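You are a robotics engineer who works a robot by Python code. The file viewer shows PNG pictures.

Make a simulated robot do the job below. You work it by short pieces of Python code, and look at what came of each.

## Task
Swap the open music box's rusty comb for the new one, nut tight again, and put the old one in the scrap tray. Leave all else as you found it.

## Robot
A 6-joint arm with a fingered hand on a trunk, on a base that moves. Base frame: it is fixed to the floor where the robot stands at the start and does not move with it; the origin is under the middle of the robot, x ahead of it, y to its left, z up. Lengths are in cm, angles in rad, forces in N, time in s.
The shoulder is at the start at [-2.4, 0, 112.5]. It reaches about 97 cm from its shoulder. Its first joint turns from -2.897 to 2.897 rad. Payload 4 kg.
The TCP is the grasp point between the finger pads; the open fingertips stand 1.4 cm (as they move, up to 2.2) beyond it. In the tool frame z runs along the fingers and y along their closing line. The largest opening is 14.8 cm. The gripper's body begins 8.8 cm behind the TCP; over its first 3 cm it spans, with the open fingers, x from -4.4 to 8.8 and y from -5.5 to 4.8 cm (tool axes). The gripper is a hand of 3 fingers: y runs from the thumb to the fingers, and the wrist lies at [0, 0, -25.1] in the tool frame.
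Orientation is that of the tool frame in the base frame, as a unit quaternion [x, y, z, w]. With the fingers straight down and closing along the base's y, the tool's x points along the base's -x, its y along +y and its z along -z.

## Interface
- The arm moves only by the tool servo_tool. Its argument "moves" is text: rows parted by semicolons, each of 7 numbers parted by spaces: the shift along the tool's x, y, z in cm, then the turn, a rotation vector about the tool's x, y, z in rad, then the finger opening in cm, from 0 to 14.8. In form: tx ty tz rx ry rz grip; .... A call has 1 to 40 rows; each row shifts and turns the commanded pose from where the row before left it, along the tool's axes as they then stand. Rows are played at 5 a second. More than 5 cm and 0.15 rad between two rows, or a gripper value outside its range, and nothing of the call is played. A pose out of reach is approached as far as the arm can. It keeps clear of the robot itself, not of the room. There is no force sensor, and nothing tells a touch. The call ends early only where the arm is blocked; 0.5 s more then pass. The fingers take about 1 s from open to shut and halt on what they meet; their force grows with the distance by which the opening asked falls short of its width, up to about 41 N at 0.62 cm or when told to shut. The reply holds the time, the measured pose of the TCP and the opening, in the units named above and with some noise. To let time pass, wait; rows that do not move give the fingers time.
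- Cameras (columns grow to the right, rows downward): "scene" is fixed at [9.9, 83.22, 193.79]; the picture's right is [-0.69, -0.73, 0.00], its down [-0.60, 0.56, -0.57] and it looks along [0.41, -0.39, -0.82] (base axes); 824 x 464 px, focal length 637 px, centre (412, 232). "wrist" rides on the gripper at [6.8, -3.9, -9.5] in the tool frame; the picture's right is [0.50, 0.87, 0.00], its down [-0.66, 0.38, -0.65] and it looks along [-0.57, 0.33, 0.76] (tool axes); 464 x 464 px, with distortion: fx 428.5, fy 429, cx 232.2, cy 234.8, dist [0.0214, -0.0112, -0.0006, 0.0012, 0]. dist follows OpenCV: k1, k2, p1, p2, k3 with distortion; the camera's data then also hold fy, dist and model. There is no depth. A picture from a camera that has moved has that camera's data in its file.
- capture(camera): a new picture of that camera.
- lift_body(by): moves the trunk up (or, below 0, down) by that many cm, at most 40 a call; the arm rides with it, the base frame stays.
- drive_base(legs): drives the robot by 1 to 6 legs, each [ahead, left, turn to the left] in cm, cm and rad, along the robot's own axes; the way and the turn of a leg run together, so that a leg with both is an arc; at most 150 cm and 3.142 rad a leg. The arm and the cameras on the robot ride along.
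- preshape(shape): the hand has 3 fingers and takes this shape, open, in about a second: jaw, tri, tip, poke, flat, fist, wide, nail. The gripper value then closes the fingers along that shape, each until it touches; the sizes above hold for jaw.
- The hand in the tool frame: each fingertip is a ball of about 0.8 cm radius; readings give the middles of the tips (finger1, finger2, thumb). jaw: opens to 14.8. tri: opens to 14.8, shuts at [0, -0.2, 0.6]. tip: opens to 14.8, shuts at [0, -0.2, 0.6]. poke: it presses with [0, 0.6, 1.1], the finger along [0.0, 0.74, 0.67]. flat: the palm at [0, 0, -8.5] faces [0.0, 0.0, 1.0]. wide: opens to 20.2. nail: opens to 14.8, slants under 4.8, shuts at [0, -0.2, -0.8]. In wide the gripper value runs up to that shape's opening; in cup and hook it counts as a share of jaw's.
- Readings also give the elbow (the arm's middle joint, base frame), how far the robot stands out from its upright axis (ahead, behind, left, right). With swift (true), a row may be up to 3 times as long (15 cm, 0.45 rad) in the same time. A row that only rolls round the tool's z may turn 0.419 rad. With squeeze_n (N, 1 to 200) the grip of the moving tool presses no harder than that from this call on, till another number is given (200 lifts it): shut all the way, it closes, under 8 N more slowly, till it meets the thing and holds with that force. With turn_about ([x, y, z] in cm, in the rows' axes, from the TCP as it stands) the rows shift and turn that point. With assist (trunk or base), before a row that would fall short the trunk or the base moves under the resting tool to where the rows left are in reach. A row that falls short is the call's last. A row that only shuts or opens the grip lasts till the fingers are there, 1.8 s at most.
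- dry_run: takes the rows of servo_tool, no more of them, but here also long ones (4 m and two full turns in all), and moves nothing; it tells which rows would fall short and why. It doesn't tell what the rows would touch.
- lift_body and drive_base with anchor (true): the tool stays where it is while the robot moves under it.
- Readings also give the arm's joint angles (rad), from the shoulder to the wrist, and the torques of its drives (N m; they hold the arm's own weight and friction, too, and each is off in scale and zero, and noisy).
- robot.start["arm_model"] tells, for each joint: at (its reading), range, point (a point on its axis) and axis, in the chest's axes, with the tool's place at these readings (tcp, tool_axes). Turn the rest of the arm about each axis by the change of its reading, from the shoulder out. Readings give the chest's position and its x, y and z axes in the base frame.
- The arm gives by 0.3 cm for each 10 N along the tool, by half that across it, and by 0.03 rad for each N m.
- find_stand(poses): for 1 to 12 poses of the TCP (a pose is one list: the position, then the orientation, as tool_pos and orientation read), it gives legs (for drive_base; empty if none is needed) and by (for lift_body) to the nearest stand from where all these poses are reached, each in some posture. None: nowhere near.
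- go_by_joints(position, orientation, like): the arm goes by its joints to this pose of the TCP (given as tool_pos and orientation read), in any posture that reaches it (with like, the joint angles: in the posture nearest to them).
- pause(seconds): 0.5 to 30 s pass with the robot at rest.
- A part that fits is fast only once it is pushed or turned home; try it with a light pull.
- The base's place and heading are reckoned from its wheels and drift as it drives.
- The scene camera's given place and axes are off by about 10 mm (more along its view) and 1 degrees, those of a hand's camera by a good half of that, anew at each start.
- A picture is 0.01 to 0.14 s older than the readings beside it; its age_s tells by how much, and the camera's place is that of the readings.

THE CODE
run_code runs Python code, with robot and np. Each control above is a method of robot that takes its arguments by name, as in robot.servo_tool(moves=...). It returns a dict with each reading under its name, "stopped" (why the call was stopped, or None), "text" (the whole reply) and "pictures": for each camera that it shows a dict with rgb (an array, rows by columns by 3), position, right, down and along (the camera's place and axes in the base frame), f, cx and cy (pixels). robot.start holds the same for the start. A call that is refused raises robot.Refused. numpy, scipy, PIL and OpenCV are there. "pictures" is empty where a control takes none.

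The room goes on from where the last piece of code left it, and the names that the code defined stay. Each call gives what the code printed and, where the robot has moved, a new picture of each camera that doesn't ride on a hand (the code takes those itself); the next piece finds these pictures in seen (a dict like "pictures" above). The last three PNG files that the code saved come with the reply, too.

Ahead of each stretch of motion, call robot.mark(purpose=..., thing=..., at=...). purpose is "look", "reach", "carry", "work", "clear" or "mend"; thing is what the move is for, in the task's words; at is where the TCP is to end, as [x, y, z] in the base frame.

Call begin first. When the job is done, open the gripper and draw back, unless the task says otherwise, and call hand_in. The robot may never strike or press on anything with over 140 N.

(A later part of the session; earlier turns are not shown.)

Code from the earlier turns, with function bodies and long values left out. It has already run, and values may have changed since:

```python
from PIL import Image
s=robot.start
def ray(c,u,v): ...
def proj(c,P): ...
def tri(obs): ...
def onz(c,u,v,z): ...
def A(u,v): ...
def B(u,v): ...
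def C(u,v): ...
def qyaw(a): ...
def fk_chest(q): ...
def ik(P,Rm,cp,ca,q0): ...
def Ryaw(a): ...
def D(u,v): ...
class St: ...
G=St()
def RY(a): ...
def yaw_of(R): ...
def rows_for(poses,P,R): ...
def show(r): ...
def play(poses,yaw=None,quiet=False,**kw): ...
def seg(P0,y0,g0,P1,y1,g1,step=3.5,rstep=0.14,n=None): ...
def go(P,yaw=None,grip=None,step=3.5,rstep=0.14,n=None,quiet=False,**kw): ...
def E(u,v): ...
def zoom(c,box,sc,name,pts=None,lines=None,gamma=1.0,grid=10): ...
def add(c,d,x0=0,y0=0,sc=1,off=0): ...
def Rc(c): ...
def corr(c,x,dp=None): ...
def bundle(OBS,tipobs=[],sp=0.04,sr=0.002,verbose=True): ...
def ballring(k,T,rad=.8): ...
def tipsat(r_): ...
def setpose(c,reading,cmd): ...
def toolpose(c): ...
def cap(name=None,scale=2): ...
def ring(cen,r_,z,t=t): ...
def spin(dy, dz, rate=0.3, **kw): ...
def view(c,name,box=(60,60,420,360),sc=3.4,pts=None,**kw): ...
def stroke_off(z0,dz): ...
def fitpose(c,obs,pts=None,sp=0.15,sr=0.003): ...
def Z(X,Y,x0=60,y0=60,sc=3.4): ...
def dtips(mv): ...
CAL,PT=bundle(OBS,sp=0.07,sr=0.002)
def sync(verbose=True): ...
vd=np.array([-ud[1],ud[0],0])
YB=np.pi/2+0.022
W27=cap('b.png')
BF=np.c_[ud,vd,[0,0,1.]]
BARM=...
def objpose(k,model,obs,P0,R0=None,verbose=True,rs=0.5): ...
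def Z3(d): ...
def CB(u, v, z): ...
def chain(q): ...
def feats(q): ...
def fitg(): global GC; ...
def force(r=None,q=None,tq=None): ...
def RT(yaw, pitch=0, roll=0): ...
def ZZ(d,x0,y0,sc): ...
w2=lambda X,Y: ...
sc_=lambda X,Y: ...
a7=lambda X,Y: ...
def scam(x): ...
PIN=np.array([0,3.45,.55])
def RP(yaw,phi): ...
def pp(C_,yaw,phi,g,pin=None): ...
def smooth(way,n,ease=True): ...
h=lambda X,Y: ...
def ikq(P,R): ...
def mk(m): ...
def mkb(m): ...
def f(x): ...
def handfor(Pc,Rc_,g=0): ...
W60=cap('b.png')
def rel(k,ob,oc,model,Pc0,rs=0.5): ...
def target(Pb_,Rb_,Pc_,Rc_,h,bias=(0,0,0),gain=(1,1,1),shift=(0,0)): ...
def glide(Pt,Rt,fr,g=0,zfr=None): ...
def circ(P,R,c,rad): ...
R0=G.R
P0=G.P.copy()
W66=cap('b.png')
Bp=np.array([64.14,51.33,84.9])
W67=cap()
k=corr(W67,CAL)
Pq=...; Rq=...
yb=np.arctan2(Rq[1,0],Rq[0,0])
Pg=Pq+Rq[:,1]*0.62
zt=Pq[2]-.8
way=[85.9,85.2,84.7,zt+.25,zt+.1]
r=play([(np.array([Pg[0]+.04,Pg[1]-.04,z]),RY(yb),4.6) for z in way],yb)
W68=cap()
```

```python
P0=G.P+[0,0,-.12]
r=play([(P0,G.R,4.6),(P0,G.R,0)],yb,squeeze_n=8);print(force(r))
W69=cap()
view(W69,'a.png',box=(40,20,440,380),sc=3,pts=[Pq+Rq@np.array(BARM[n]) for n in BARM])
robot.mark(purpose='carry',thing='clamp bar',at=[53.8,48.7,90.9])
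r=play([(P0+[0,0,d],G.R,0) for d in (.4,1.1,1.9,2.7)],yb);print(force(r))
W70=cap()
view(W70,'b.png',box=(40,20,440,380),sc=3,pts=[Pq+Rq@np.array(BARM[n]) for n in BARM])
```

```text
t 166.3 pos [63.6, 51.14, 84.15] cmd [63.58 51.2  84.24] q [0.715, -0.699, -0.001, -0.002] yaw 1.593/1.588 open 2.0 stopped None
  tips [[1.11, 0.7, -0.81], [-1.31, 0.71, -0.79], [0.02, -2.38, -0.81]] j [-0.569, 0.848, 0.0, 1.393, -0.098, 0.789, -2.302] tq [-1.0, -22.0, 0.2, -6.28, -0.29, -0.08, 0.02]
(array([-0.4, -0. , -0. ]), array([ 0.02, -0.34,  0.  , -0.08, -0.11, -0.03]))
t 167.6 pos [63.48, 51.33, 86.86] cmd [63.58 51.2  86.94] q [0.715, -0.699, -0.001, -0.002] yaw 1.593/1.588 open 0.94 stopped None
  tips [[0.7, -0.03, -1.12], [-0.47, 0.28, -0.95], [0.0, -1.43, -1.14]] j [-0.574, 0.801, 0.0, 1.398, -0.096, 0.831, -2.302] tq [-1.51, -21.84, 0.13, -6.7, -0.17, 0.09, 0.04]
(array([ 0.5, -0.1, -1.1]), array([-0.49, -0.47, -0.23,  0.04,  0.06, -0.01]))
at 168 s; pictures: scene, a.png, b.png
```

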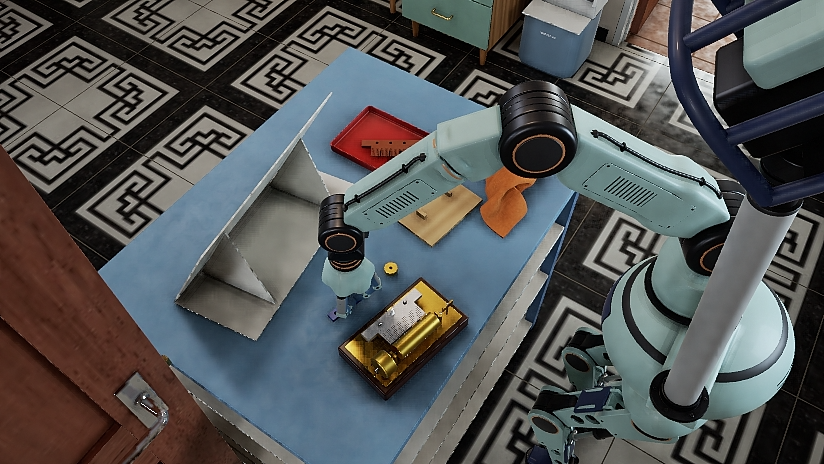

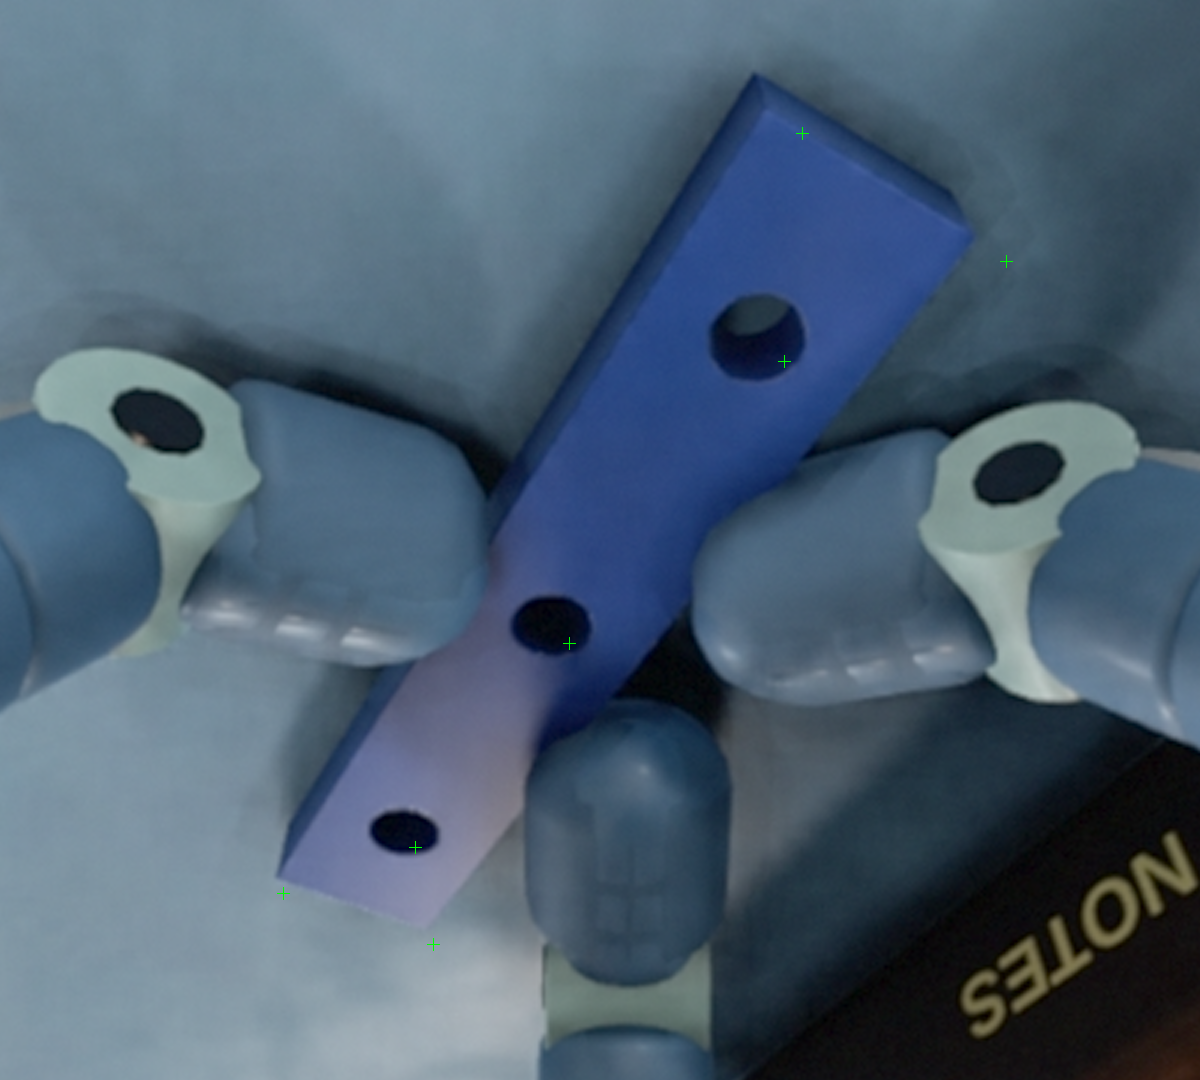

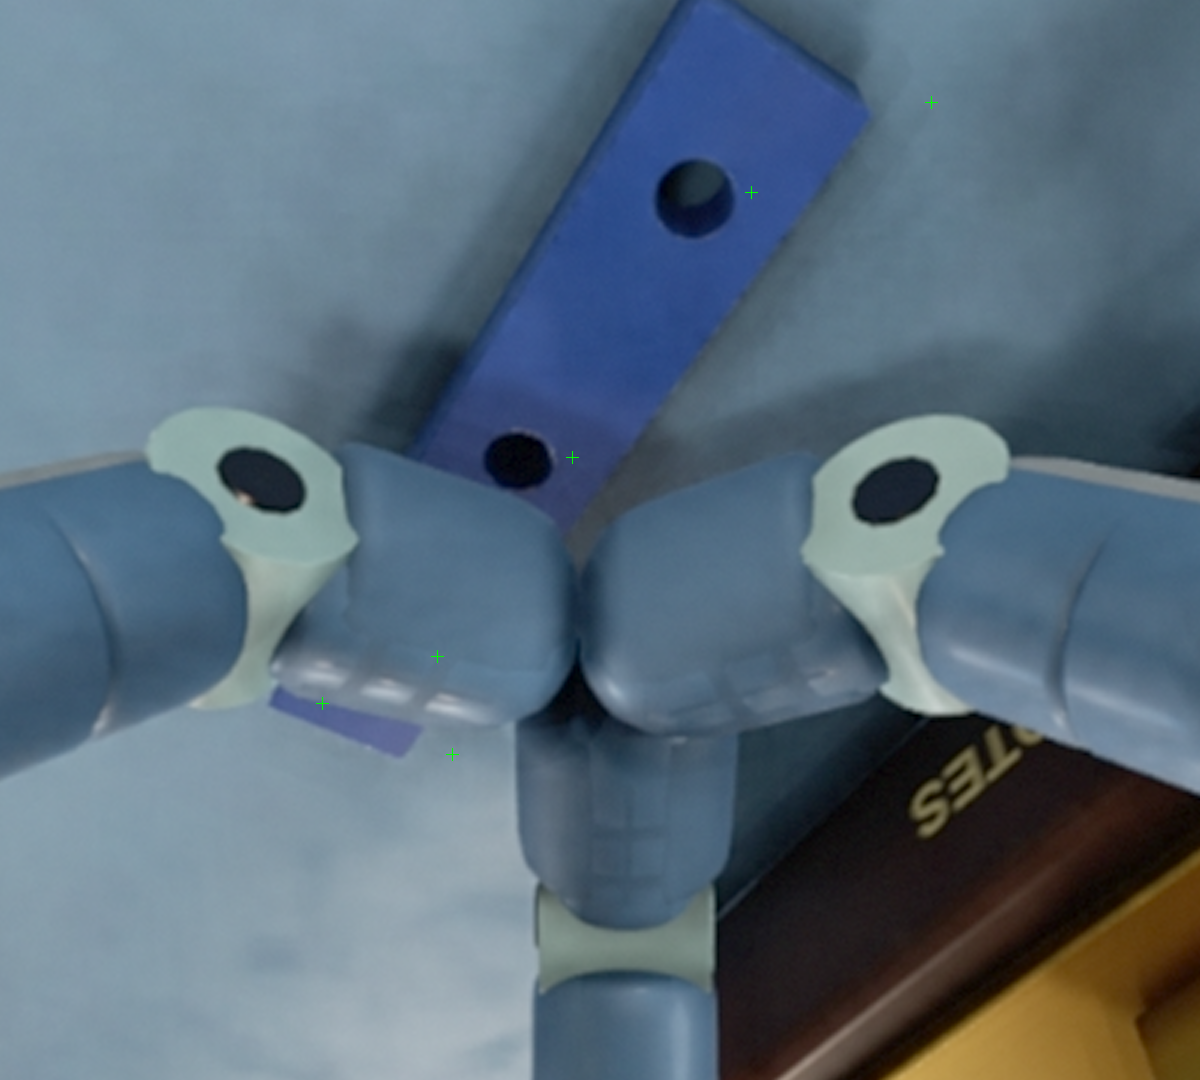

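```python
k=corr(W70,CAL)
Pq,Rq=objpose(k,BARM,ZZ(dict(bRF=(871,117),hR=(695,198),hC=(519,460),bLB=(268,706),bLF=(402,759)),40,20,3),Bp,rs=np.array([.01,.01,.1]))
yb=np.arctan2(Rq[1,0],Rq[0,0]);print(yb)
PIN3=np.array([0,3.12,0.6]);PH3=0.1
Cb=np.array([Pq[0],Pq[1],87.5])
Pt,Rt,_=pp(Cb,yb,PH3,0,PIN3)
robot.mark(purpose='mend',thing='clamp bar',at=[round(Pt[0],1),round(Pt[1],1),85.9])
ps=glide(Pt,Rt,[.2,.5,.8,1],zfr=[.5,.9,1,1]);ps=[(a,b,g) for (a,b,_),g in zip(ps,[3,6.5,10.5,14.8])]
r=play(ps,yb)
r=robot.preshape(shape='jaw');G.last=r;G.grip=14.8;show(r)
W71=cap()
view(W71,'a.png',box=(120,40,464,400),sc=3,pts=[Pq+Rq@np.array(BARM[n]) for n in BARM])
```

```text
pos [64.6  51.58 85.05] rot deg (roll,pitch,yaw) [ 0.1 -0.9 -1.5] res 0.8 sd [0.013 0.015 0.037 0.008 0.006 0.002]
1.5664035862098338
t 169.0 pos [67.5, 51.57, 88.39] cmd [67.64 51.57 88.41] q [-0.705, 0.707, -0.036, 0.035] yaw 1.568/1.566 open 12.86 stopped None
  tips [[5.84, 3.36, 0.67], [-5.7, 3.36, 0.76], [-0.01, -6.48, 0.77]] j [-0.564, 0.812, 0.0, 1.323, -0.194, 0.833, -2.229] tq [-1.58, -22.72, 0.22, -6.52, -0.38, -0.1, 0.07]
t 169.9 pos [67.48, 51.59, 88.39] cmd [67.64 51.57 88.41] q [-0.705, 0.707, -0.036, 0.036] yaw 1.568/1.566 open 14.65 stopped None
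  tips [[7.11, 4.08, 0.63], [-7.12, 4.18, 0.6], [-0.02, -8.23, 0.6]] j [-0.564, 0.812, 0.0, 1.325, -0.194, 0.831, -2.227] tq [-1.21, -22.44, 0.17, -6.88, -0.26, -0.09, 0.07]
at 170 s; pictures: scene, a.png
```

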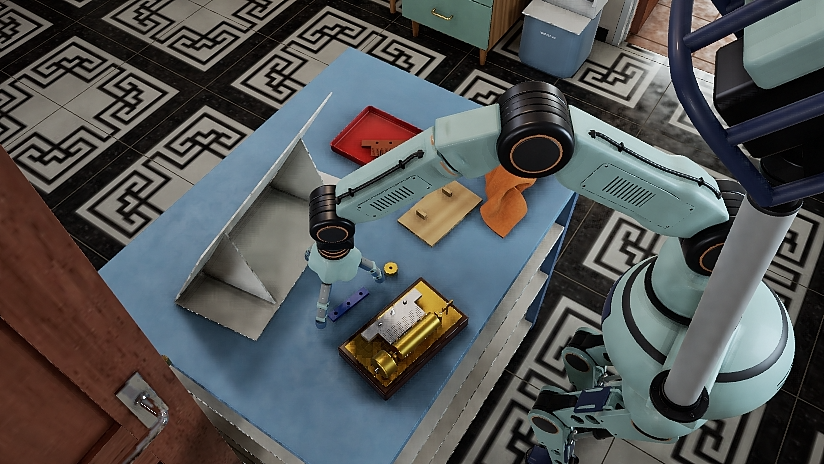

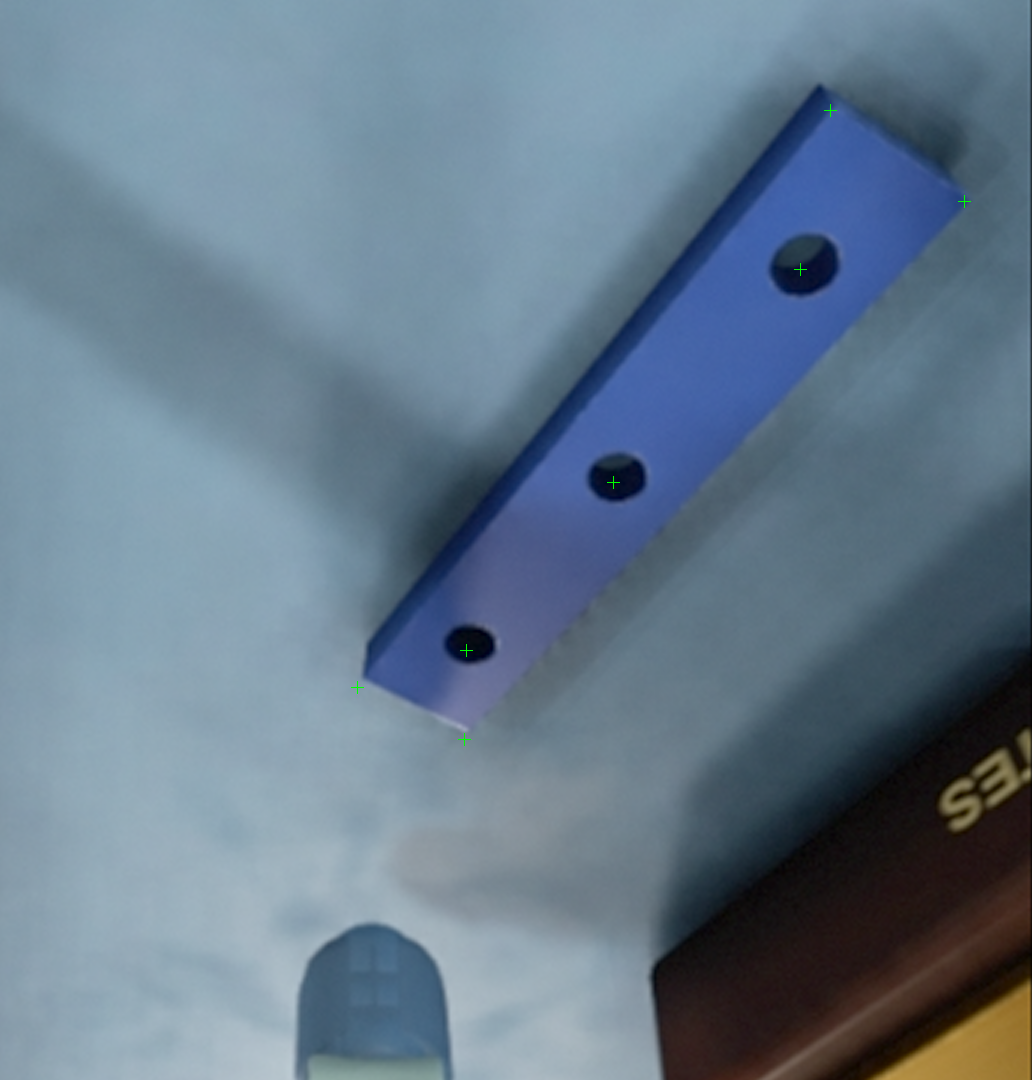

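```python
k=corr(W71,CAL)
Pq,Rq=objpose(k,BARM,ZZ(dict(bRF=(967,196),hR=(804,264),hC=(617,476),hL=(470,644),bLB=(362,676),bLF=(468,733)),120,40,3),Bp,rs=np.array([.01,.01,.1]))
yb=np.arctan2(Rq[1,0],Rq[0,0]);vb=np.array([-np.sin(yb),np.cos(yb),0]);print(yb)
o_=(G.P-k['P'])*[1,1,0];print(o_)
Cb=Pq+vb*.05+o_*.7
ps=[pp([Cb[0],Cb[1],z],yb,PH3,g,PIN3) for z,g in [(86.7,13.2),(85.9,12.6),(85.35,12.6),(85.05,12.6),(84.88,12.6)]]
r=play(ps,yb);print(force(r))
W72=cap()
view(W72,'a.png',box=(120,40,464,400),sc=3,pts=[Pq+Rq@np.array(BARM[n]) for n in BARM])
```

```text
pos [64.57 51.54 84.95] rot deg (roll,pitch,yaw) [ 0.5 -0.4 -1.4] res 0.9 sd [0.02  0.014 0.04  0.009 0.006 0.003]
1.56829517233147
[ 0.12678692 -0.03800118 -0.        ]
t 171.4 pos [67.61, 51.64, 85.74] cmd [67.66 51.5  85.79] q [-0.705, 0.707, -0.035, 0.035] yaw 1.568/1.568 open 12.43 stopped None
  tips [[6.12, 3.53, 0.6], [-6.14, 3.57, 0.6], [0.0, -7.1, 0.65]] j [-0.56, 0.853, 0.0, 1.325, -0.199, 0.789, -2.222] tq [-1.14, -21.82, 0.04, -6.11, -0.26, -0.11, 0.07]
(array([-0.2, -0.2,  1. ]), array([-0.11,  0.06,  0.44, -0.05, -0.14,  0.02]))
at 171 s; pictures: scene, a.png
```

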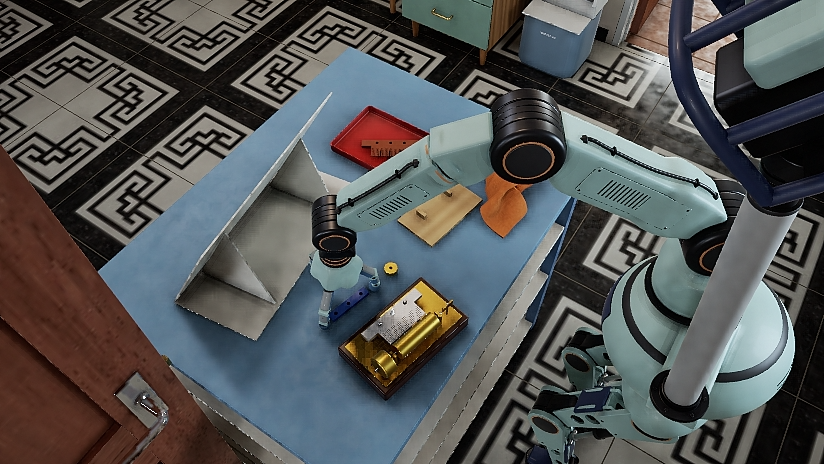

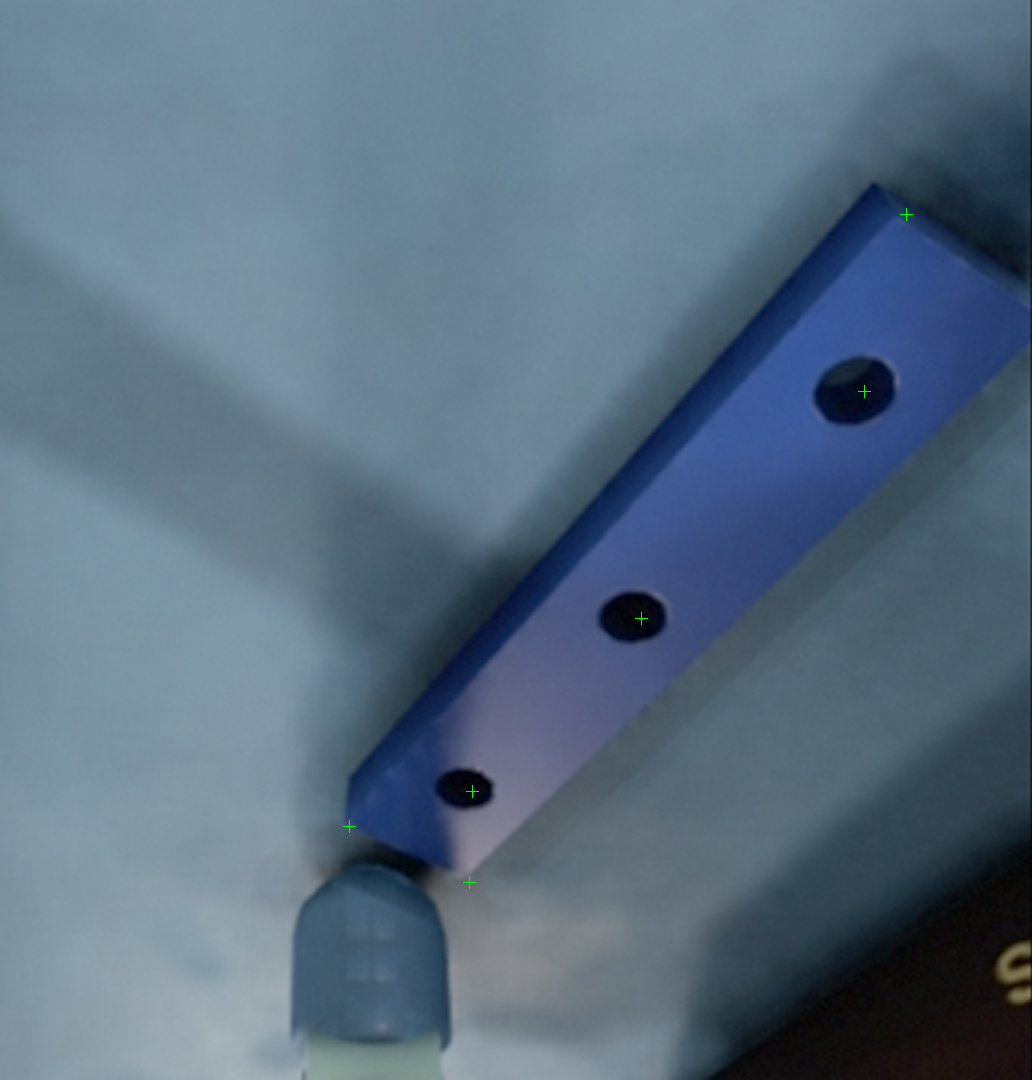

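```python
P0=G.P.copy();R0=G.R
r=play([(P0+vb*d,R0,0) for d in (.02,.08,.22,.38,.45)],yb,squeeze_n=10);print(force(r))
W73=cap()
view(W73,'a.png',box=(120,40,464,400),sc=3,pts=[Pq+Rq@np.array(BARM[n]) for n in BARM])
robot.mark(purpose='carry',thing='clamp bar',at=[57.0,48.7,92.3])
P0=G.P.copy()
r=play([(P0+[0,0,d],R0,0) for d in (.2,.55,1.0)],yb);print(force(r))
W74=cap()
view(W74,'b.png',box=(120,40,464,400),sc=3,pts=[Pq+Rq@np.array(BARM[n]) for n in BARM])
```

```text
t 177.5 pos [67.14, 51.53, 85.77] cmd [67.21 51.5  85.79] q [-0.705, 0.708, -0.034, 0.036] yaw 1.567/1.568 open 8.61 stopped None
  tips [[4.99, 2.2, 0.61], [-5.21, 2.32, 0.61], [-0.02, -4.56, 0.52]] j [-0.564, 0.846, 0.0, 1.34, -0.201, 0.778, -2.215] tq [-1.95, -20.84, 0.27, -4.8, -0.2, 0.22, 0.05]
(array([1.4, 0.3, 2.1]), array([-0.92,  0.96,  1.72,  0.01,  0.19,  0.  ]))
t 178.6 pos [67.1, 51.36, 86.73] cmd [67.21 51.5  86.79] q [-0.705, 0.708, -0.036, 0.036] yaw 1.567/1.568 open 7.45 stopped None
  tips [[4.68, 1.99, 0.58], [-4.81, 2.1, 0.58], [0.03, -3.74, 0.5]] j [-0.565, 0.831, 0.0, 1.344, -0.202, 0.792, -2.215] tq [-1.27, -22.93, 0.18, -7.25, -0.41, 0.0, 0.11]
(array([-0.3,  0.2, -2.1]), array([-0.24, -1.23, -0.68, -0.2 , -0.03,  0.06]))
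at 179 s; pictures: scene, a.png, b.png
```

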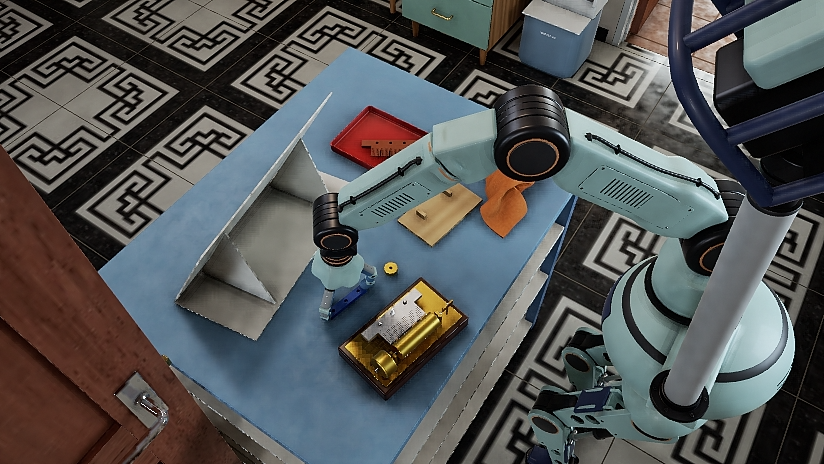

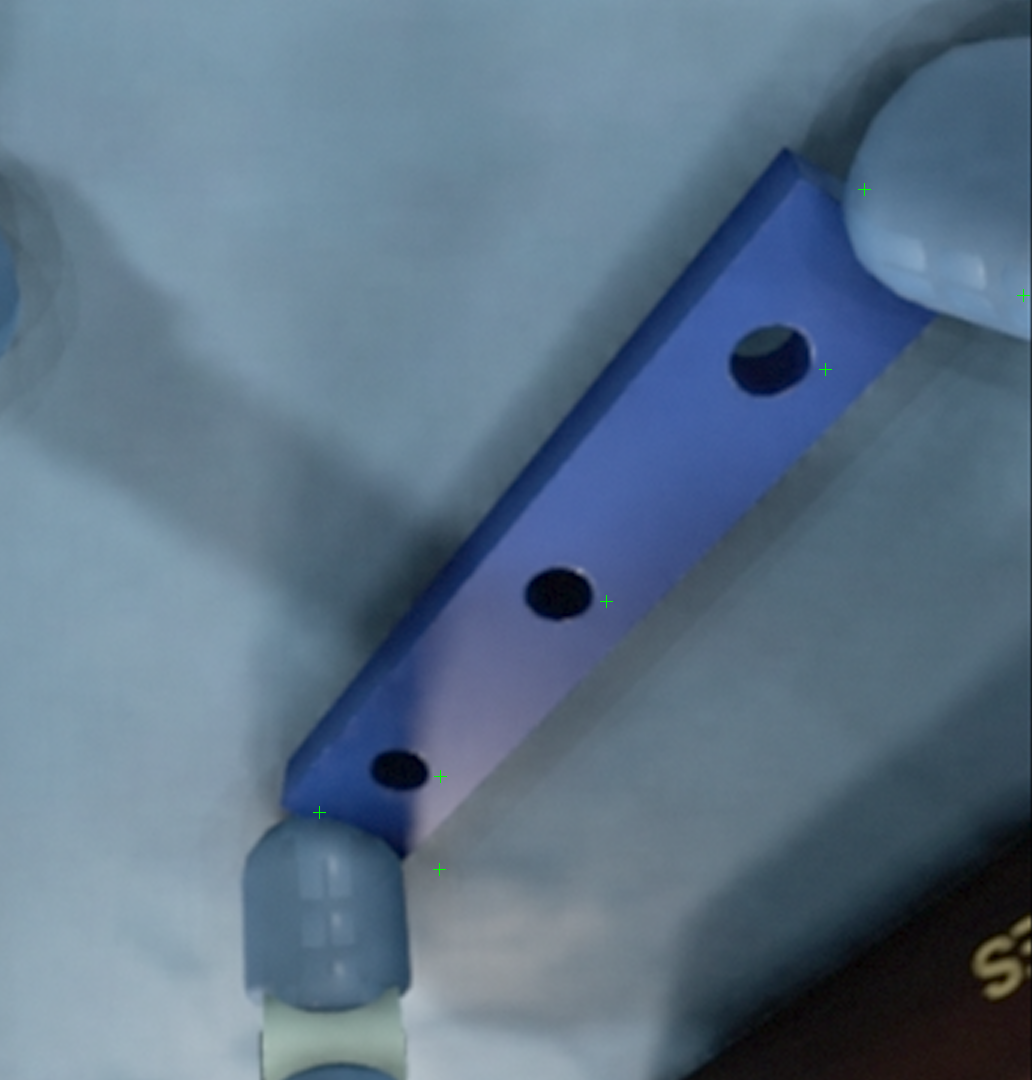

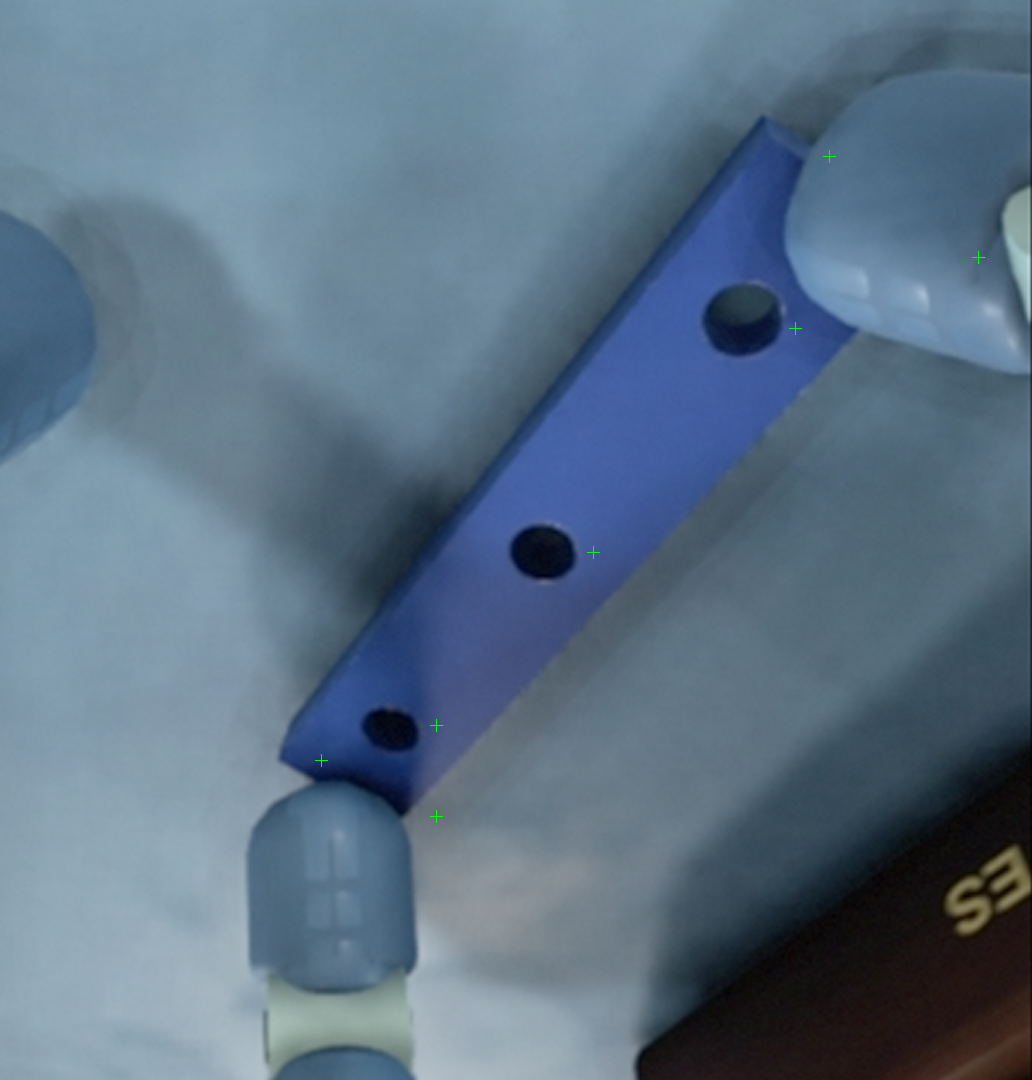

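```python
for c,o in [(W72,dict(hR=(855,390),hC=(632,616),hL=(464,788),bLB=(345,824),bLF=(463,878))),
            (W73,dict(bRB=(803,177),hR=(770,360),hC=(559,593),hL=(399,769),bLB=(282,805))),
            (W74,dict(bRB=(770,134),hR=(743,318),hC=(543,551),hL=(390,729),bLB=(279,759)))]:
    k=corr(c,CAL);Pq_,Rq_=objpose(k,BARM,ZZ(o,120,40,3),Pq,Rq)
    print('   tips in bar frame',[(Rq_.T@(k['P']+k['Rt']@np.array(t)-Pq_)).round(2) for t in c['tips']])
k=corr(W69,CAL);Pq_,Rq_=objpose(k,BARM,ZZ(dict(bRB=(771,110),bRF=(974,236),hR=(757,337),hC=(551,626),hL=(404,832),bLB=(276,878)),40,20,3),Pq,Rq)
print('   tips in bar frame',[(Rq_.T@(k['P']+k['Rt']@np.array(t)-Pq_)).round(2) for t in W69['tips']])
W75=cap()
view(W75,'a.png',box=(120,40,464,400),sc=3,pts=[Pq+Rq@np.array(BARM[n]) for n in BARM])
sc=robot.capture(camera='scene')['pictures']['scene']
zoom(sc,(300,240,400,340),10,'b.png',gamma=.8)
zoom(W27,(190,320,300,430),9,'c.png',gamma=.6)
```

```text
pos [64.65 51.57 84.94] rot deg (roll,pitch,yaw) [-0.8  0.3  0.1] res 0.5 sd [0.046 0.039 0.079 0.016 0.01  0.006]
   tips in bar frame [array([-6.07,  0.55, -0.14]), array([ 6.19,  0.55, -0.13]), array([ 1.000e-02, -1.006e+01,  8.200e-01])]
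pos [65.06 51.69 85.01] rot deg (roll,pitch,yaw) [-0.1  0.7  0.5] res 0.5 sd [0.044 0.044 0.087 0.035 0.016 0.007]
   tips in bar frame [array([-5.08,  0.09, -0.11]), array([ 5.12,  0.11, -0.03]), array([-0.14, -6.67,  0.75])]
pos [65.19 51.6  85.32] rot deg (roll,pitch,yaw) [10.   0.   0.5] res 0.5 sd [0.036 0.037 0.08  0.047 0.016 0.005]
   tips in bar frame [array([-4.79,  0.15,  0.64]), array([4.7 , 0.15, 0.56]), array([-0.19, -5.37,  2.31])]
pos [64.32 51.28 84.86] rot deg (roll,pitch,yaw) [-0.1 -0.1  1.7] res 0.6 sd [0.012 0.013 0.026 0.017 0.006 0.002]
   tips in bar frame [array([-1.18,  1.44,  0.09]), array([1.24, 1.43, 0.06]), array([-0.11, -1.65,  0.12])]
at 181 s; pictures: a.png, b.png, c.png
```

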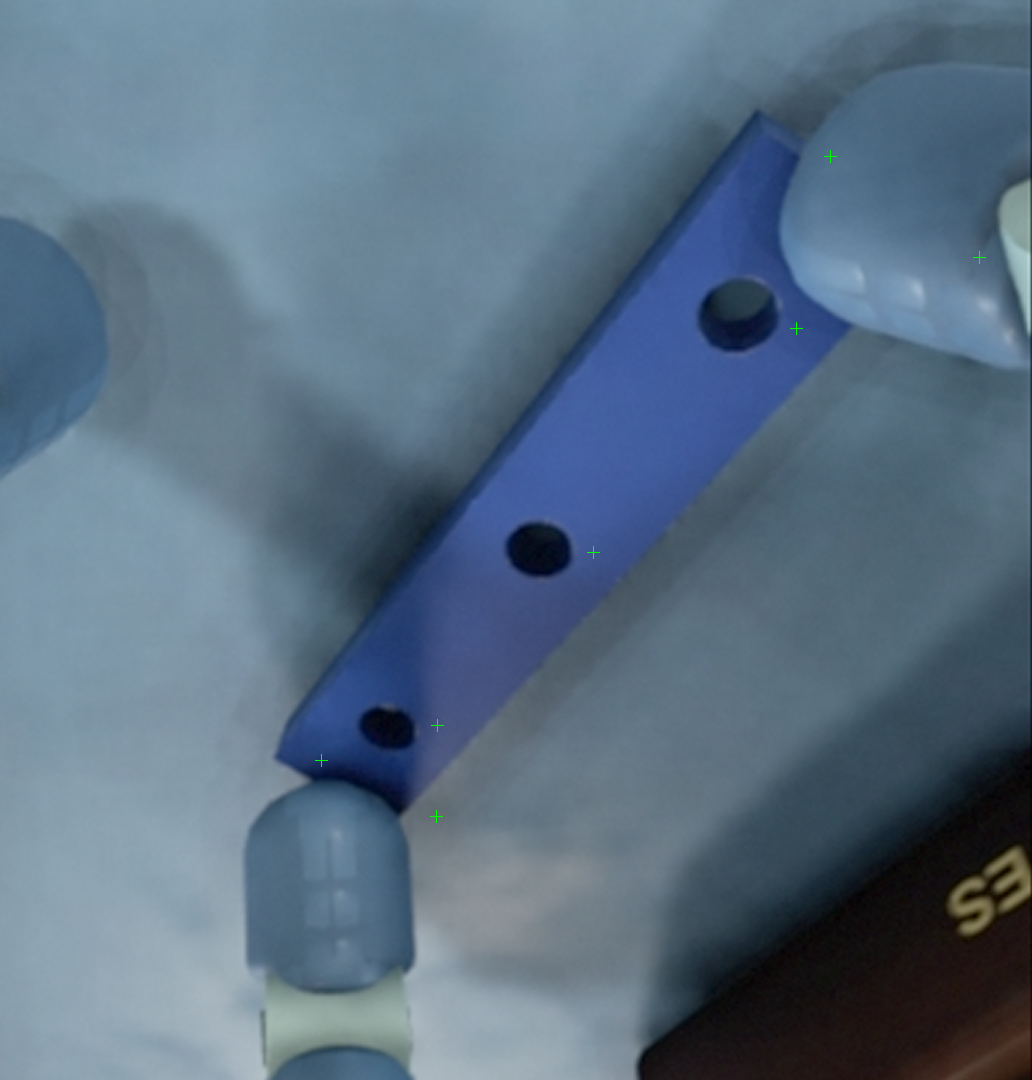

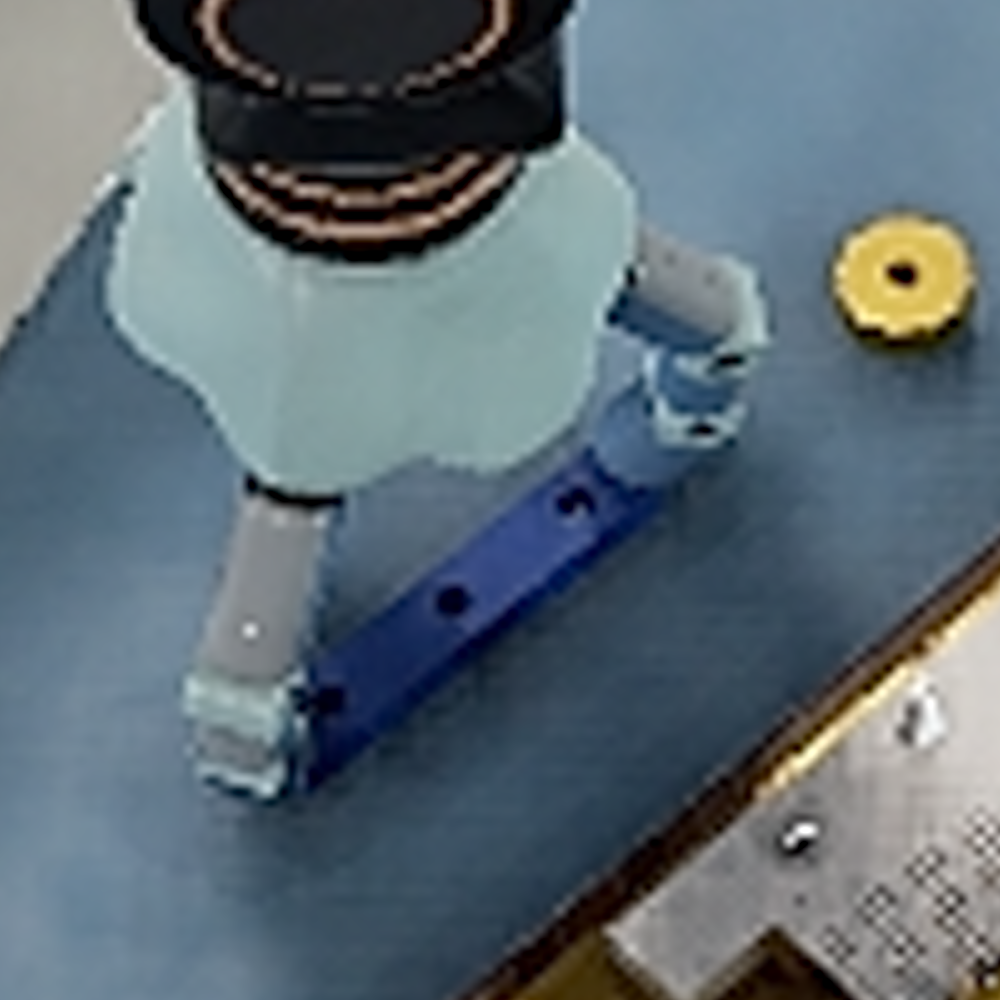

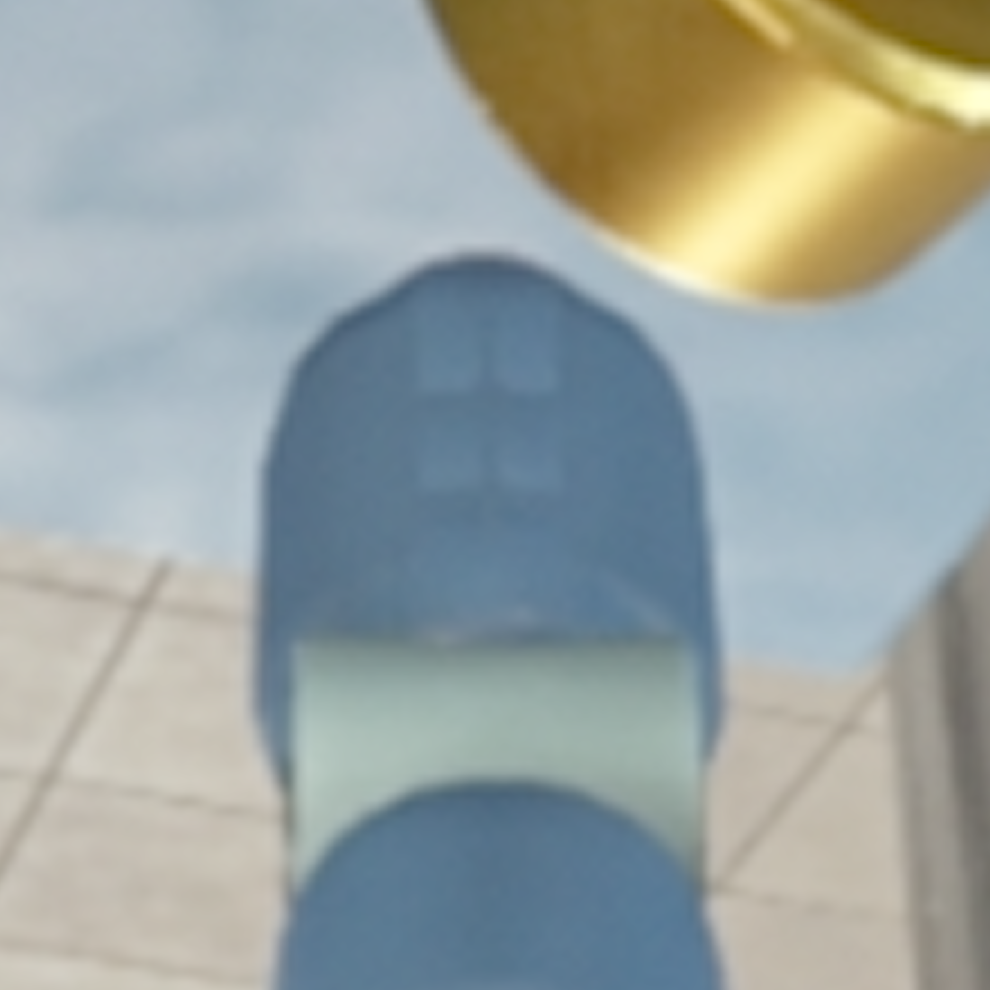

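```python
import inspect
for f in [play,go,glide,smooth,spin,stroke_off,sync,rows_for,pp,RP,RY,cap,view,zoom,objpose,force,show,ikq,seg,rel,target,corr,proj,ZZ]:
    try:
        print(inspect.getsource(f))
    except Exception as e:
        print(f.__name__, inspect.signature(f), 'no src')
print(G.P,G.yaw,G.grip)
print(G.last['text'] if isinstance(G.last,dict) else G.last)
c=cap('w_now')
s=robot.capture(camera='scene')
from PIL import Image
Image.fromarray(s['pictures']['scene']['rgb']).save('scene_now.png')
```

```text
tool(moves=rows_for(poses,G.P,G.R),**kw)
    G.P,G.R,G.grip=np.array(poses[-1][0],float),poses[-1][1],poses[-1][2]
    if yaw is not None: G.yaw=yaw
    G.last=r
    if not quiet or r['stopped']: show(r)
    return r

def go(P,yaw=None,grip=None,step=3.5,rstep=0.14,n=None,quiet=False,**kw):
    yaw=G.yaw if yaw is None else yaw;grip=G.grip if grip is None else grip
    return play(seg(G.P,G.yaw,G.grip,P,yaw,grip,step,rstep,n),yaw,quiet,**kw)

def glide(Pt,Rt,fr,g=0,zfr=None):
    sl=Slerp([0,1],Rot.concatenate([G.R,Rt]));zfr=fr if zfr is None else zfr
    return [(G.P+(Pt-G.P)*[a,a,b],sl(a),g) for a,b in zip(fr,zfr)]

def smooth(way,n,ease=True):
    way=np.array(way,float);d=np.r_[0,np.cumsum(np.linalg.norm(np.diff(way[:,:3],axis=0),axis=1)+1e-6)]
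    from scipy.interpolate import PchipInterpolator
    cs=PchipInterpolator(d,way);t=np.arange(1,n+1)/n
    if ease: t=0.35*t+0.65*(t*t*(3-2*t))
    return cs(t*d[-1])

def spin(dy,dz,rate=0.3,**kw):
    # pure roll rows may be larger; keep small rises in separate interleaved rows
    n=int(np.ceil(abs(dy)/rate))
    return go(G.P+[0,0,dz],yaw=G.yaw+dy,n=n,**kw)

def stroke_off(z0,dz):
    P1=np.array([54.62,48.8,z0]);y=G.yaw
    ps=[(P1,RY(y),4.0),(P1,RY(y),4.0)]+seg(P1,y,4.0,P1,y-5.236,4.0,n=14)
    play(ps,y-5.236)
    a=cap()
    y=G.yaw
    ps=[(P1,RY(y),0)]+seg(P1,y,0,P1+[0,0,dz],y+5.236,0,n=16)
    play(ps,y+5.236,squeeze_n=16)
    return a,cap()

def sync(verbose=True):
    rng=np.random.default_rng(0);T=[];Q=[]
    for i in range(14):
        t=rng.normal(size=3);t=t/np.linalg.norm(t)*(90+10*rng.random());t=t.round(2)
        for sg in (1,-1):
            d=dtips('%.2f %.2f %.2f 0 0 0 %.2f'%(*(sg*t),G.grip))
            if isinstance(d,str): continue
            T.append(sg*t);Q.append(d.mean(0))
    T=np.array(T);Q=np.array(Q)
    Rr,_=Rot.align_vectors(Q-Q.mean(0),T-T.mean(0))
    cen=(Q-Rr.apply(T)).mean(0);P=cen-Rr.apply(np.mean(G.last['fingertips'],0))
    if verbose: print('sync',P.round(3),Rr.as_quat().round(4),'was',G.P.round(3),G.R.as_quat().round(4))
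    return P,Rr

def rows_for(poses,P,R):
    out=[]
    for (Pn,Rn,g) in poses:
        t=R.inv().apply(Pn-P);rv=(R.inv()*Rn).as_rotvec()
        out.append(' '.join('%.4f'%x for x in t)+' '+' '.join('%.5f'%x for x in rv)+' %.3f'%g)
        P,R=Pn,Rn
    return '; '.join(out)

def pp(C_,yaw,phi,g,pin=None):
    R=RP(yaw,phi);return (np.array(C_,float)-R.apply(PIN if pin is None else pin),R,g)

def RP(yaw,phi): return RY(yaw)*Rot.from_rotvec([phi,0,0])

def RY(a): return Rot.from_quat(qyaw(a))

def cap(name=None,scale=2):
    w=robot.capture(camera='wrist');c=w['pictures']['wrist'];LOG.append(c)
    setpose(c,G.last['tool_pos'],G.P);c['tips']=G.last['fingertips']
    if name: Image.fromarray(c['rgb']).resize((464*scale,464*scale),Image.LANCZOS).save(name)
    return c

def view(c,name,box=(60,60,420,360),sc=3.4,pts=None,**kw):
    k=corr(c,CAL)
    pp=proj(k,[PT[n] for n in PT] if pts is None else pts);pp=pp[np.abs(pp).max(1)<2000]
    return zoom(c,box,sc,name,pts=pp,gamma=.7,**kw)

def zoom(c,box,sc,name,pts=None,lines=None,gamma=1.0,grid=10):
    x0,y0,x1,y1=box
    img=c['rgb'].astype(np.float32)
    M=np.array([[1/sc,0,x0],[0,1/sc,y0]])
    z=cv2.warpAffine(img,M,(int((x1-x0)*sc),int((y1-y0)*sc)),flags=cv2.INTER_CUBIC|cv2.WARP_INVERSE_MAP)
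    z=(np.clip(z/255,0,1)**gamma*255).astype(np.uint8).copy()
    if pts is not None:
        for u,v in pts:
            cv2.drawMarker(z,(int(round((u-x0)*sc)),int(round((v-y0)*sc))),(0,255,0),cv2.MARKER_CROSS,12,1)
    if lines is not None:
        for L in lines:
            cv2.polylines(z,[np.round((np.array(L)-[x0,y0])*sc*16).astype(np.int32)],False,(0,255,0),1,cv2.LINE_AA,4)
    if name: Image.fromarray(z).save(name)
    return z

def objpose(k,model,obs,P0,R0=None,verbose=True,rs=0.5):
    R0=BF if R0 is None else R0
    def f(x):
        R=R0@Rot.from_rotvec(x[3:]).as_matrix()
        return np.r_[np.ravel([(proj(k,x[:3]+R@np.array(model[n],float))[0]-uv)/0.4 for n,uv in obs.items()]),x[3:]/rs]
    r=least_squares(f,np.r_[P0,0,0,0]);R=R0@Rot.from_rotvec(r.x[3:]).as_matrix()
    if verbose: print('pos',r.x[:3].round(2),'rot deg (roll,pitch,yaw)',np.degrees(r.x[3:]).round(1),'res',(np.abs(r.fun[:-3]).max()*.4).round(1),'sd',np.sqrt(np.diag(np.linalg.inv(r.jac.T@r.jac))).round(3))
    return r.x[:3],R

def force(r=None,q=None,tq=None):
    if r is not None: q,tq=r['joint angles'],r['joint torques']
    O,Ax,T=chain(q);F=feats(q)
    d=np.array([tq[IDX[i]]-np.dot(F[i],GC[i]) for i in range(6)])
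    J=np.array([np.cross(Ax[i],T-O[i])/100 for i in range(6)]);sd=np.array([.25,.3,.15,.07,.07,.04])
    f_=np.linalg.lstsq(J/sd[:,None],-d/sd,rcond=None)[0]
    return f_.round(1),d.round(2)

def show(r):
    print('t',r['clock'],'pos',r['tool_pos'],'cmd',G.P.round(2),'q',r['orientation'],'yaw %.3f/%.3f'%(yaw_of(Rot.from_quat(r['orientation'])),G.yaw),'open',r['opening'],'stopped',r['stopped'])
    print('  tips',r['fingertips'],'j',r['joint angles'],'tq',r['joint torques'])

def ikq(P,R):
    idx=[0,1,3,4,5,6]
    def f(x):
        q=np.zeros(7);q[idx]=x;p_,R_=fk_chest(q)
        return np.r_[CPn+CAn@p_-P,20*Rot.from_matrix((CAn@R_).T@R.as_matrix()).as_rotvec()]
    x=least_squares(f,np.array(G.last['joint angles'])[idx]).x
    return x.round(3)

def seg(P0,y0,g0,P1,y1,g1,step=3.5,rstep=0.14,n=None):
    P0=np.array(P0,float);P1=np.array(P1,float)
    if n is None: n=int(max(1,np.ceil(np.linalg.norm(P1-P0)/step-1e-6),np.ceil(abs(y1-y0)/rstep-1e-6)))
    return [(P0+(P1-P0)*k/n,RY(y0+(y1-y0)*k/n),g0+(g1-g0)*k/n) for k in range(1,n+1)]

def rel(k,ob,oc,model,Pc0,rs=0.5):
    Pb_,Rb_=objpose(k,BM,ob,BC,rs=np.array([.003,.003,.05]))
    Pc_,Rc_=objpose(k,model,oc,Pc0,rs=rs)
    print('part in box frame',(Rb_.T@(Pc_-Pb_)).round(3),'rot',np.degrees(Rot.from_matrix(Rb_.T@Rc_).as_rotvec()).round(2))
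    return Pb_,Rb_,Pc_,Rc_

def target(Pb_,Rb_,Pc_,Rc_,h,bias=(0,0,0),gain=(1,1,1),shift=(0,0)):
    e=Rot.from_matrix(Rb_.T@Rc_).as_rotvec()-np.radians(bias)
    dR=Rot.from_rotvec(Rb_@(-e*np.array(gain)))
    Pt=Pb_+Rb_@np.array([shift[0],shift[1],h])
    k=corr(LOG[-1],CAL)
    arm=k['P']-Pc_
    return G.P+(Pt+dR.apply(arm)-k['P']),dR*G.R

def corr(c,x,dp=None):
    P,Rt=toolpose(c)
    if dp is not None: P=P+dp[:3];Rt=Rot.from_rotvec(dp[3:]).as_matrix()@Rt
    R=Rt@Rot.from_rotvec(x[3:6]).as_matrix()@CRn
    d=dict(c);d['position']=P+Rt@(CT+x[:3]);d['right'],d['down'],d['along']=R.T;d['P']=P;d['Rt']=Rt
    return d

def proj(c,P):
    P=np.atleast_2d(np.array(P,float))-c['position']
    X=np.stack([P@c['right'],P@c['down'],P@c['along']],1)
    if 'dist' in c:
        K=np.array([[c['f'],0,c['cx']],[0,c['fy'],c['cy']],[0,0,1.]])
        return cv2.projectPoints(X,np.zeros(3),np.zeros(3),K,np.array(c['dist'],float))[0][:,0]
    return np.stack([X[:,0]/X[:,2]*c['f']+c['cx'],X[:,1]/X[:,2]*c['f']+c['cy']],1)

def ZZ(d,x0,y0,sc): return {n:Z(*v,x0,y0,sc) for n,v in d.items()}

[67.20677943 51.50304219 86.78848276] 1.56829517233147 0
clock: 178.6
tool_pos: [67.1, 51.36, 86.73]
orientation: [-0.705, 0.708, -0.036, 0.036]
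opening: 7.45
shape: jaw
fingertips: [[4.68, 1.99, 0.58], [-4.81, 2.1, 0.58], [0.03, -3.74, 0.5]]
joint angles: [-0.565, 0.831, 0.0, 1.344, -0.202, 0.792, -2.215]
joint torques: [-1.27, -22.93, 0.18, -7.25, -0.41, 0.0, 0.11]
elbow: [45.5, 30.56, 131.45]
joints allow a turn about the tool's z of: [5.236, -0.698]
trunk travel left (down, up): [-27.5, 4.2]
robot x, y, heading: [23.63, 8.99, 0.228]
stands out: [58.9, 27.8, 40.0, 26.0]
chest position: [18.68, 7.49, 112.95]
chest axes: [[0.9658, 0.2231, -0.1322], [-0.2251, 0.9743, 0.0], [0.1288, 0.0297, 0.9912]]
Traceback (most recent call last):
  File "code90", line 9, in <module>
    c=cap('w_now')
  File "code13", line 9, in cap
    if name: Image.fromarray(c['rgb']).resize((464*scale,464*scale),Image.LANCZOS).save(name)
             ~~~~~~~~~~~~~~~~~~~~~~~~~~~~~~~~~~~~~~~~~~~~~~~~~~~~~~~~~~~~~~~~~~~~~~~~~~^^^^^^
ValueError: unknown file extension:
at 183 s; pictures: none, as the robot has not moved
```

```python
c=cap('w_now.png')
s=robot.capture(camera='scene')
Image.fromarray(s['pictures']['scene']['rgb']).resize((1648,928),Image.LANCZOS).save('scene_now.png')
print(BARM, PIN, PIN3)
print(robot.start['text'])
```

```text
{'hL': [3.18, 0, 0], 'hR': [-3.18, 0, 0], 'hC': [0, 0, 0], 'bLF': [4.57, 0.875, 0], 'bLB': [4.57, -0.875, 0], 'bRF': [-4.57, 0.875, 0], 'bRB': [-4.57, -0.875, 0]} [0.   3.45 0.55] [0.   3.12 0.6 ]
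clock: 0.0
tool_pos: [27.8, 29.25, 104.23]
orientation: [0.0, 1.0, 0.0, 0.0]
opening: 14.78
shape: jaw
fingertips: [[7.1, 4.15, 0.56], [-7.1, 4.06, 0.69], [0.05, -8.21, 0.59]]
joint angles: [-0.813, 0.15, 0.0, 2.002, -0.122, 0.902, -0.686]
joint torques: [-0.87, -12.67, 0.19, -6.66, -0.19, 0.05, 0.06]
elbow: [8.9, 6.95, 147.74]
trunk travel left (down, up): [-27.5, 4.2]
robot x, y, heading: [0.23, -0.08, -0.0]
stands out: [36.1, 27.8, 35.3, 26.0]
chest position: [-5.54, -0.04, 112.99]
chest axes: [[0.9912, 0.0, -0.1322], [0.0, 1.0, 0.0], [0.1322, 0.0, 0.9912]]
at 186 s; pictures: w_now.png, scene_now.png
```

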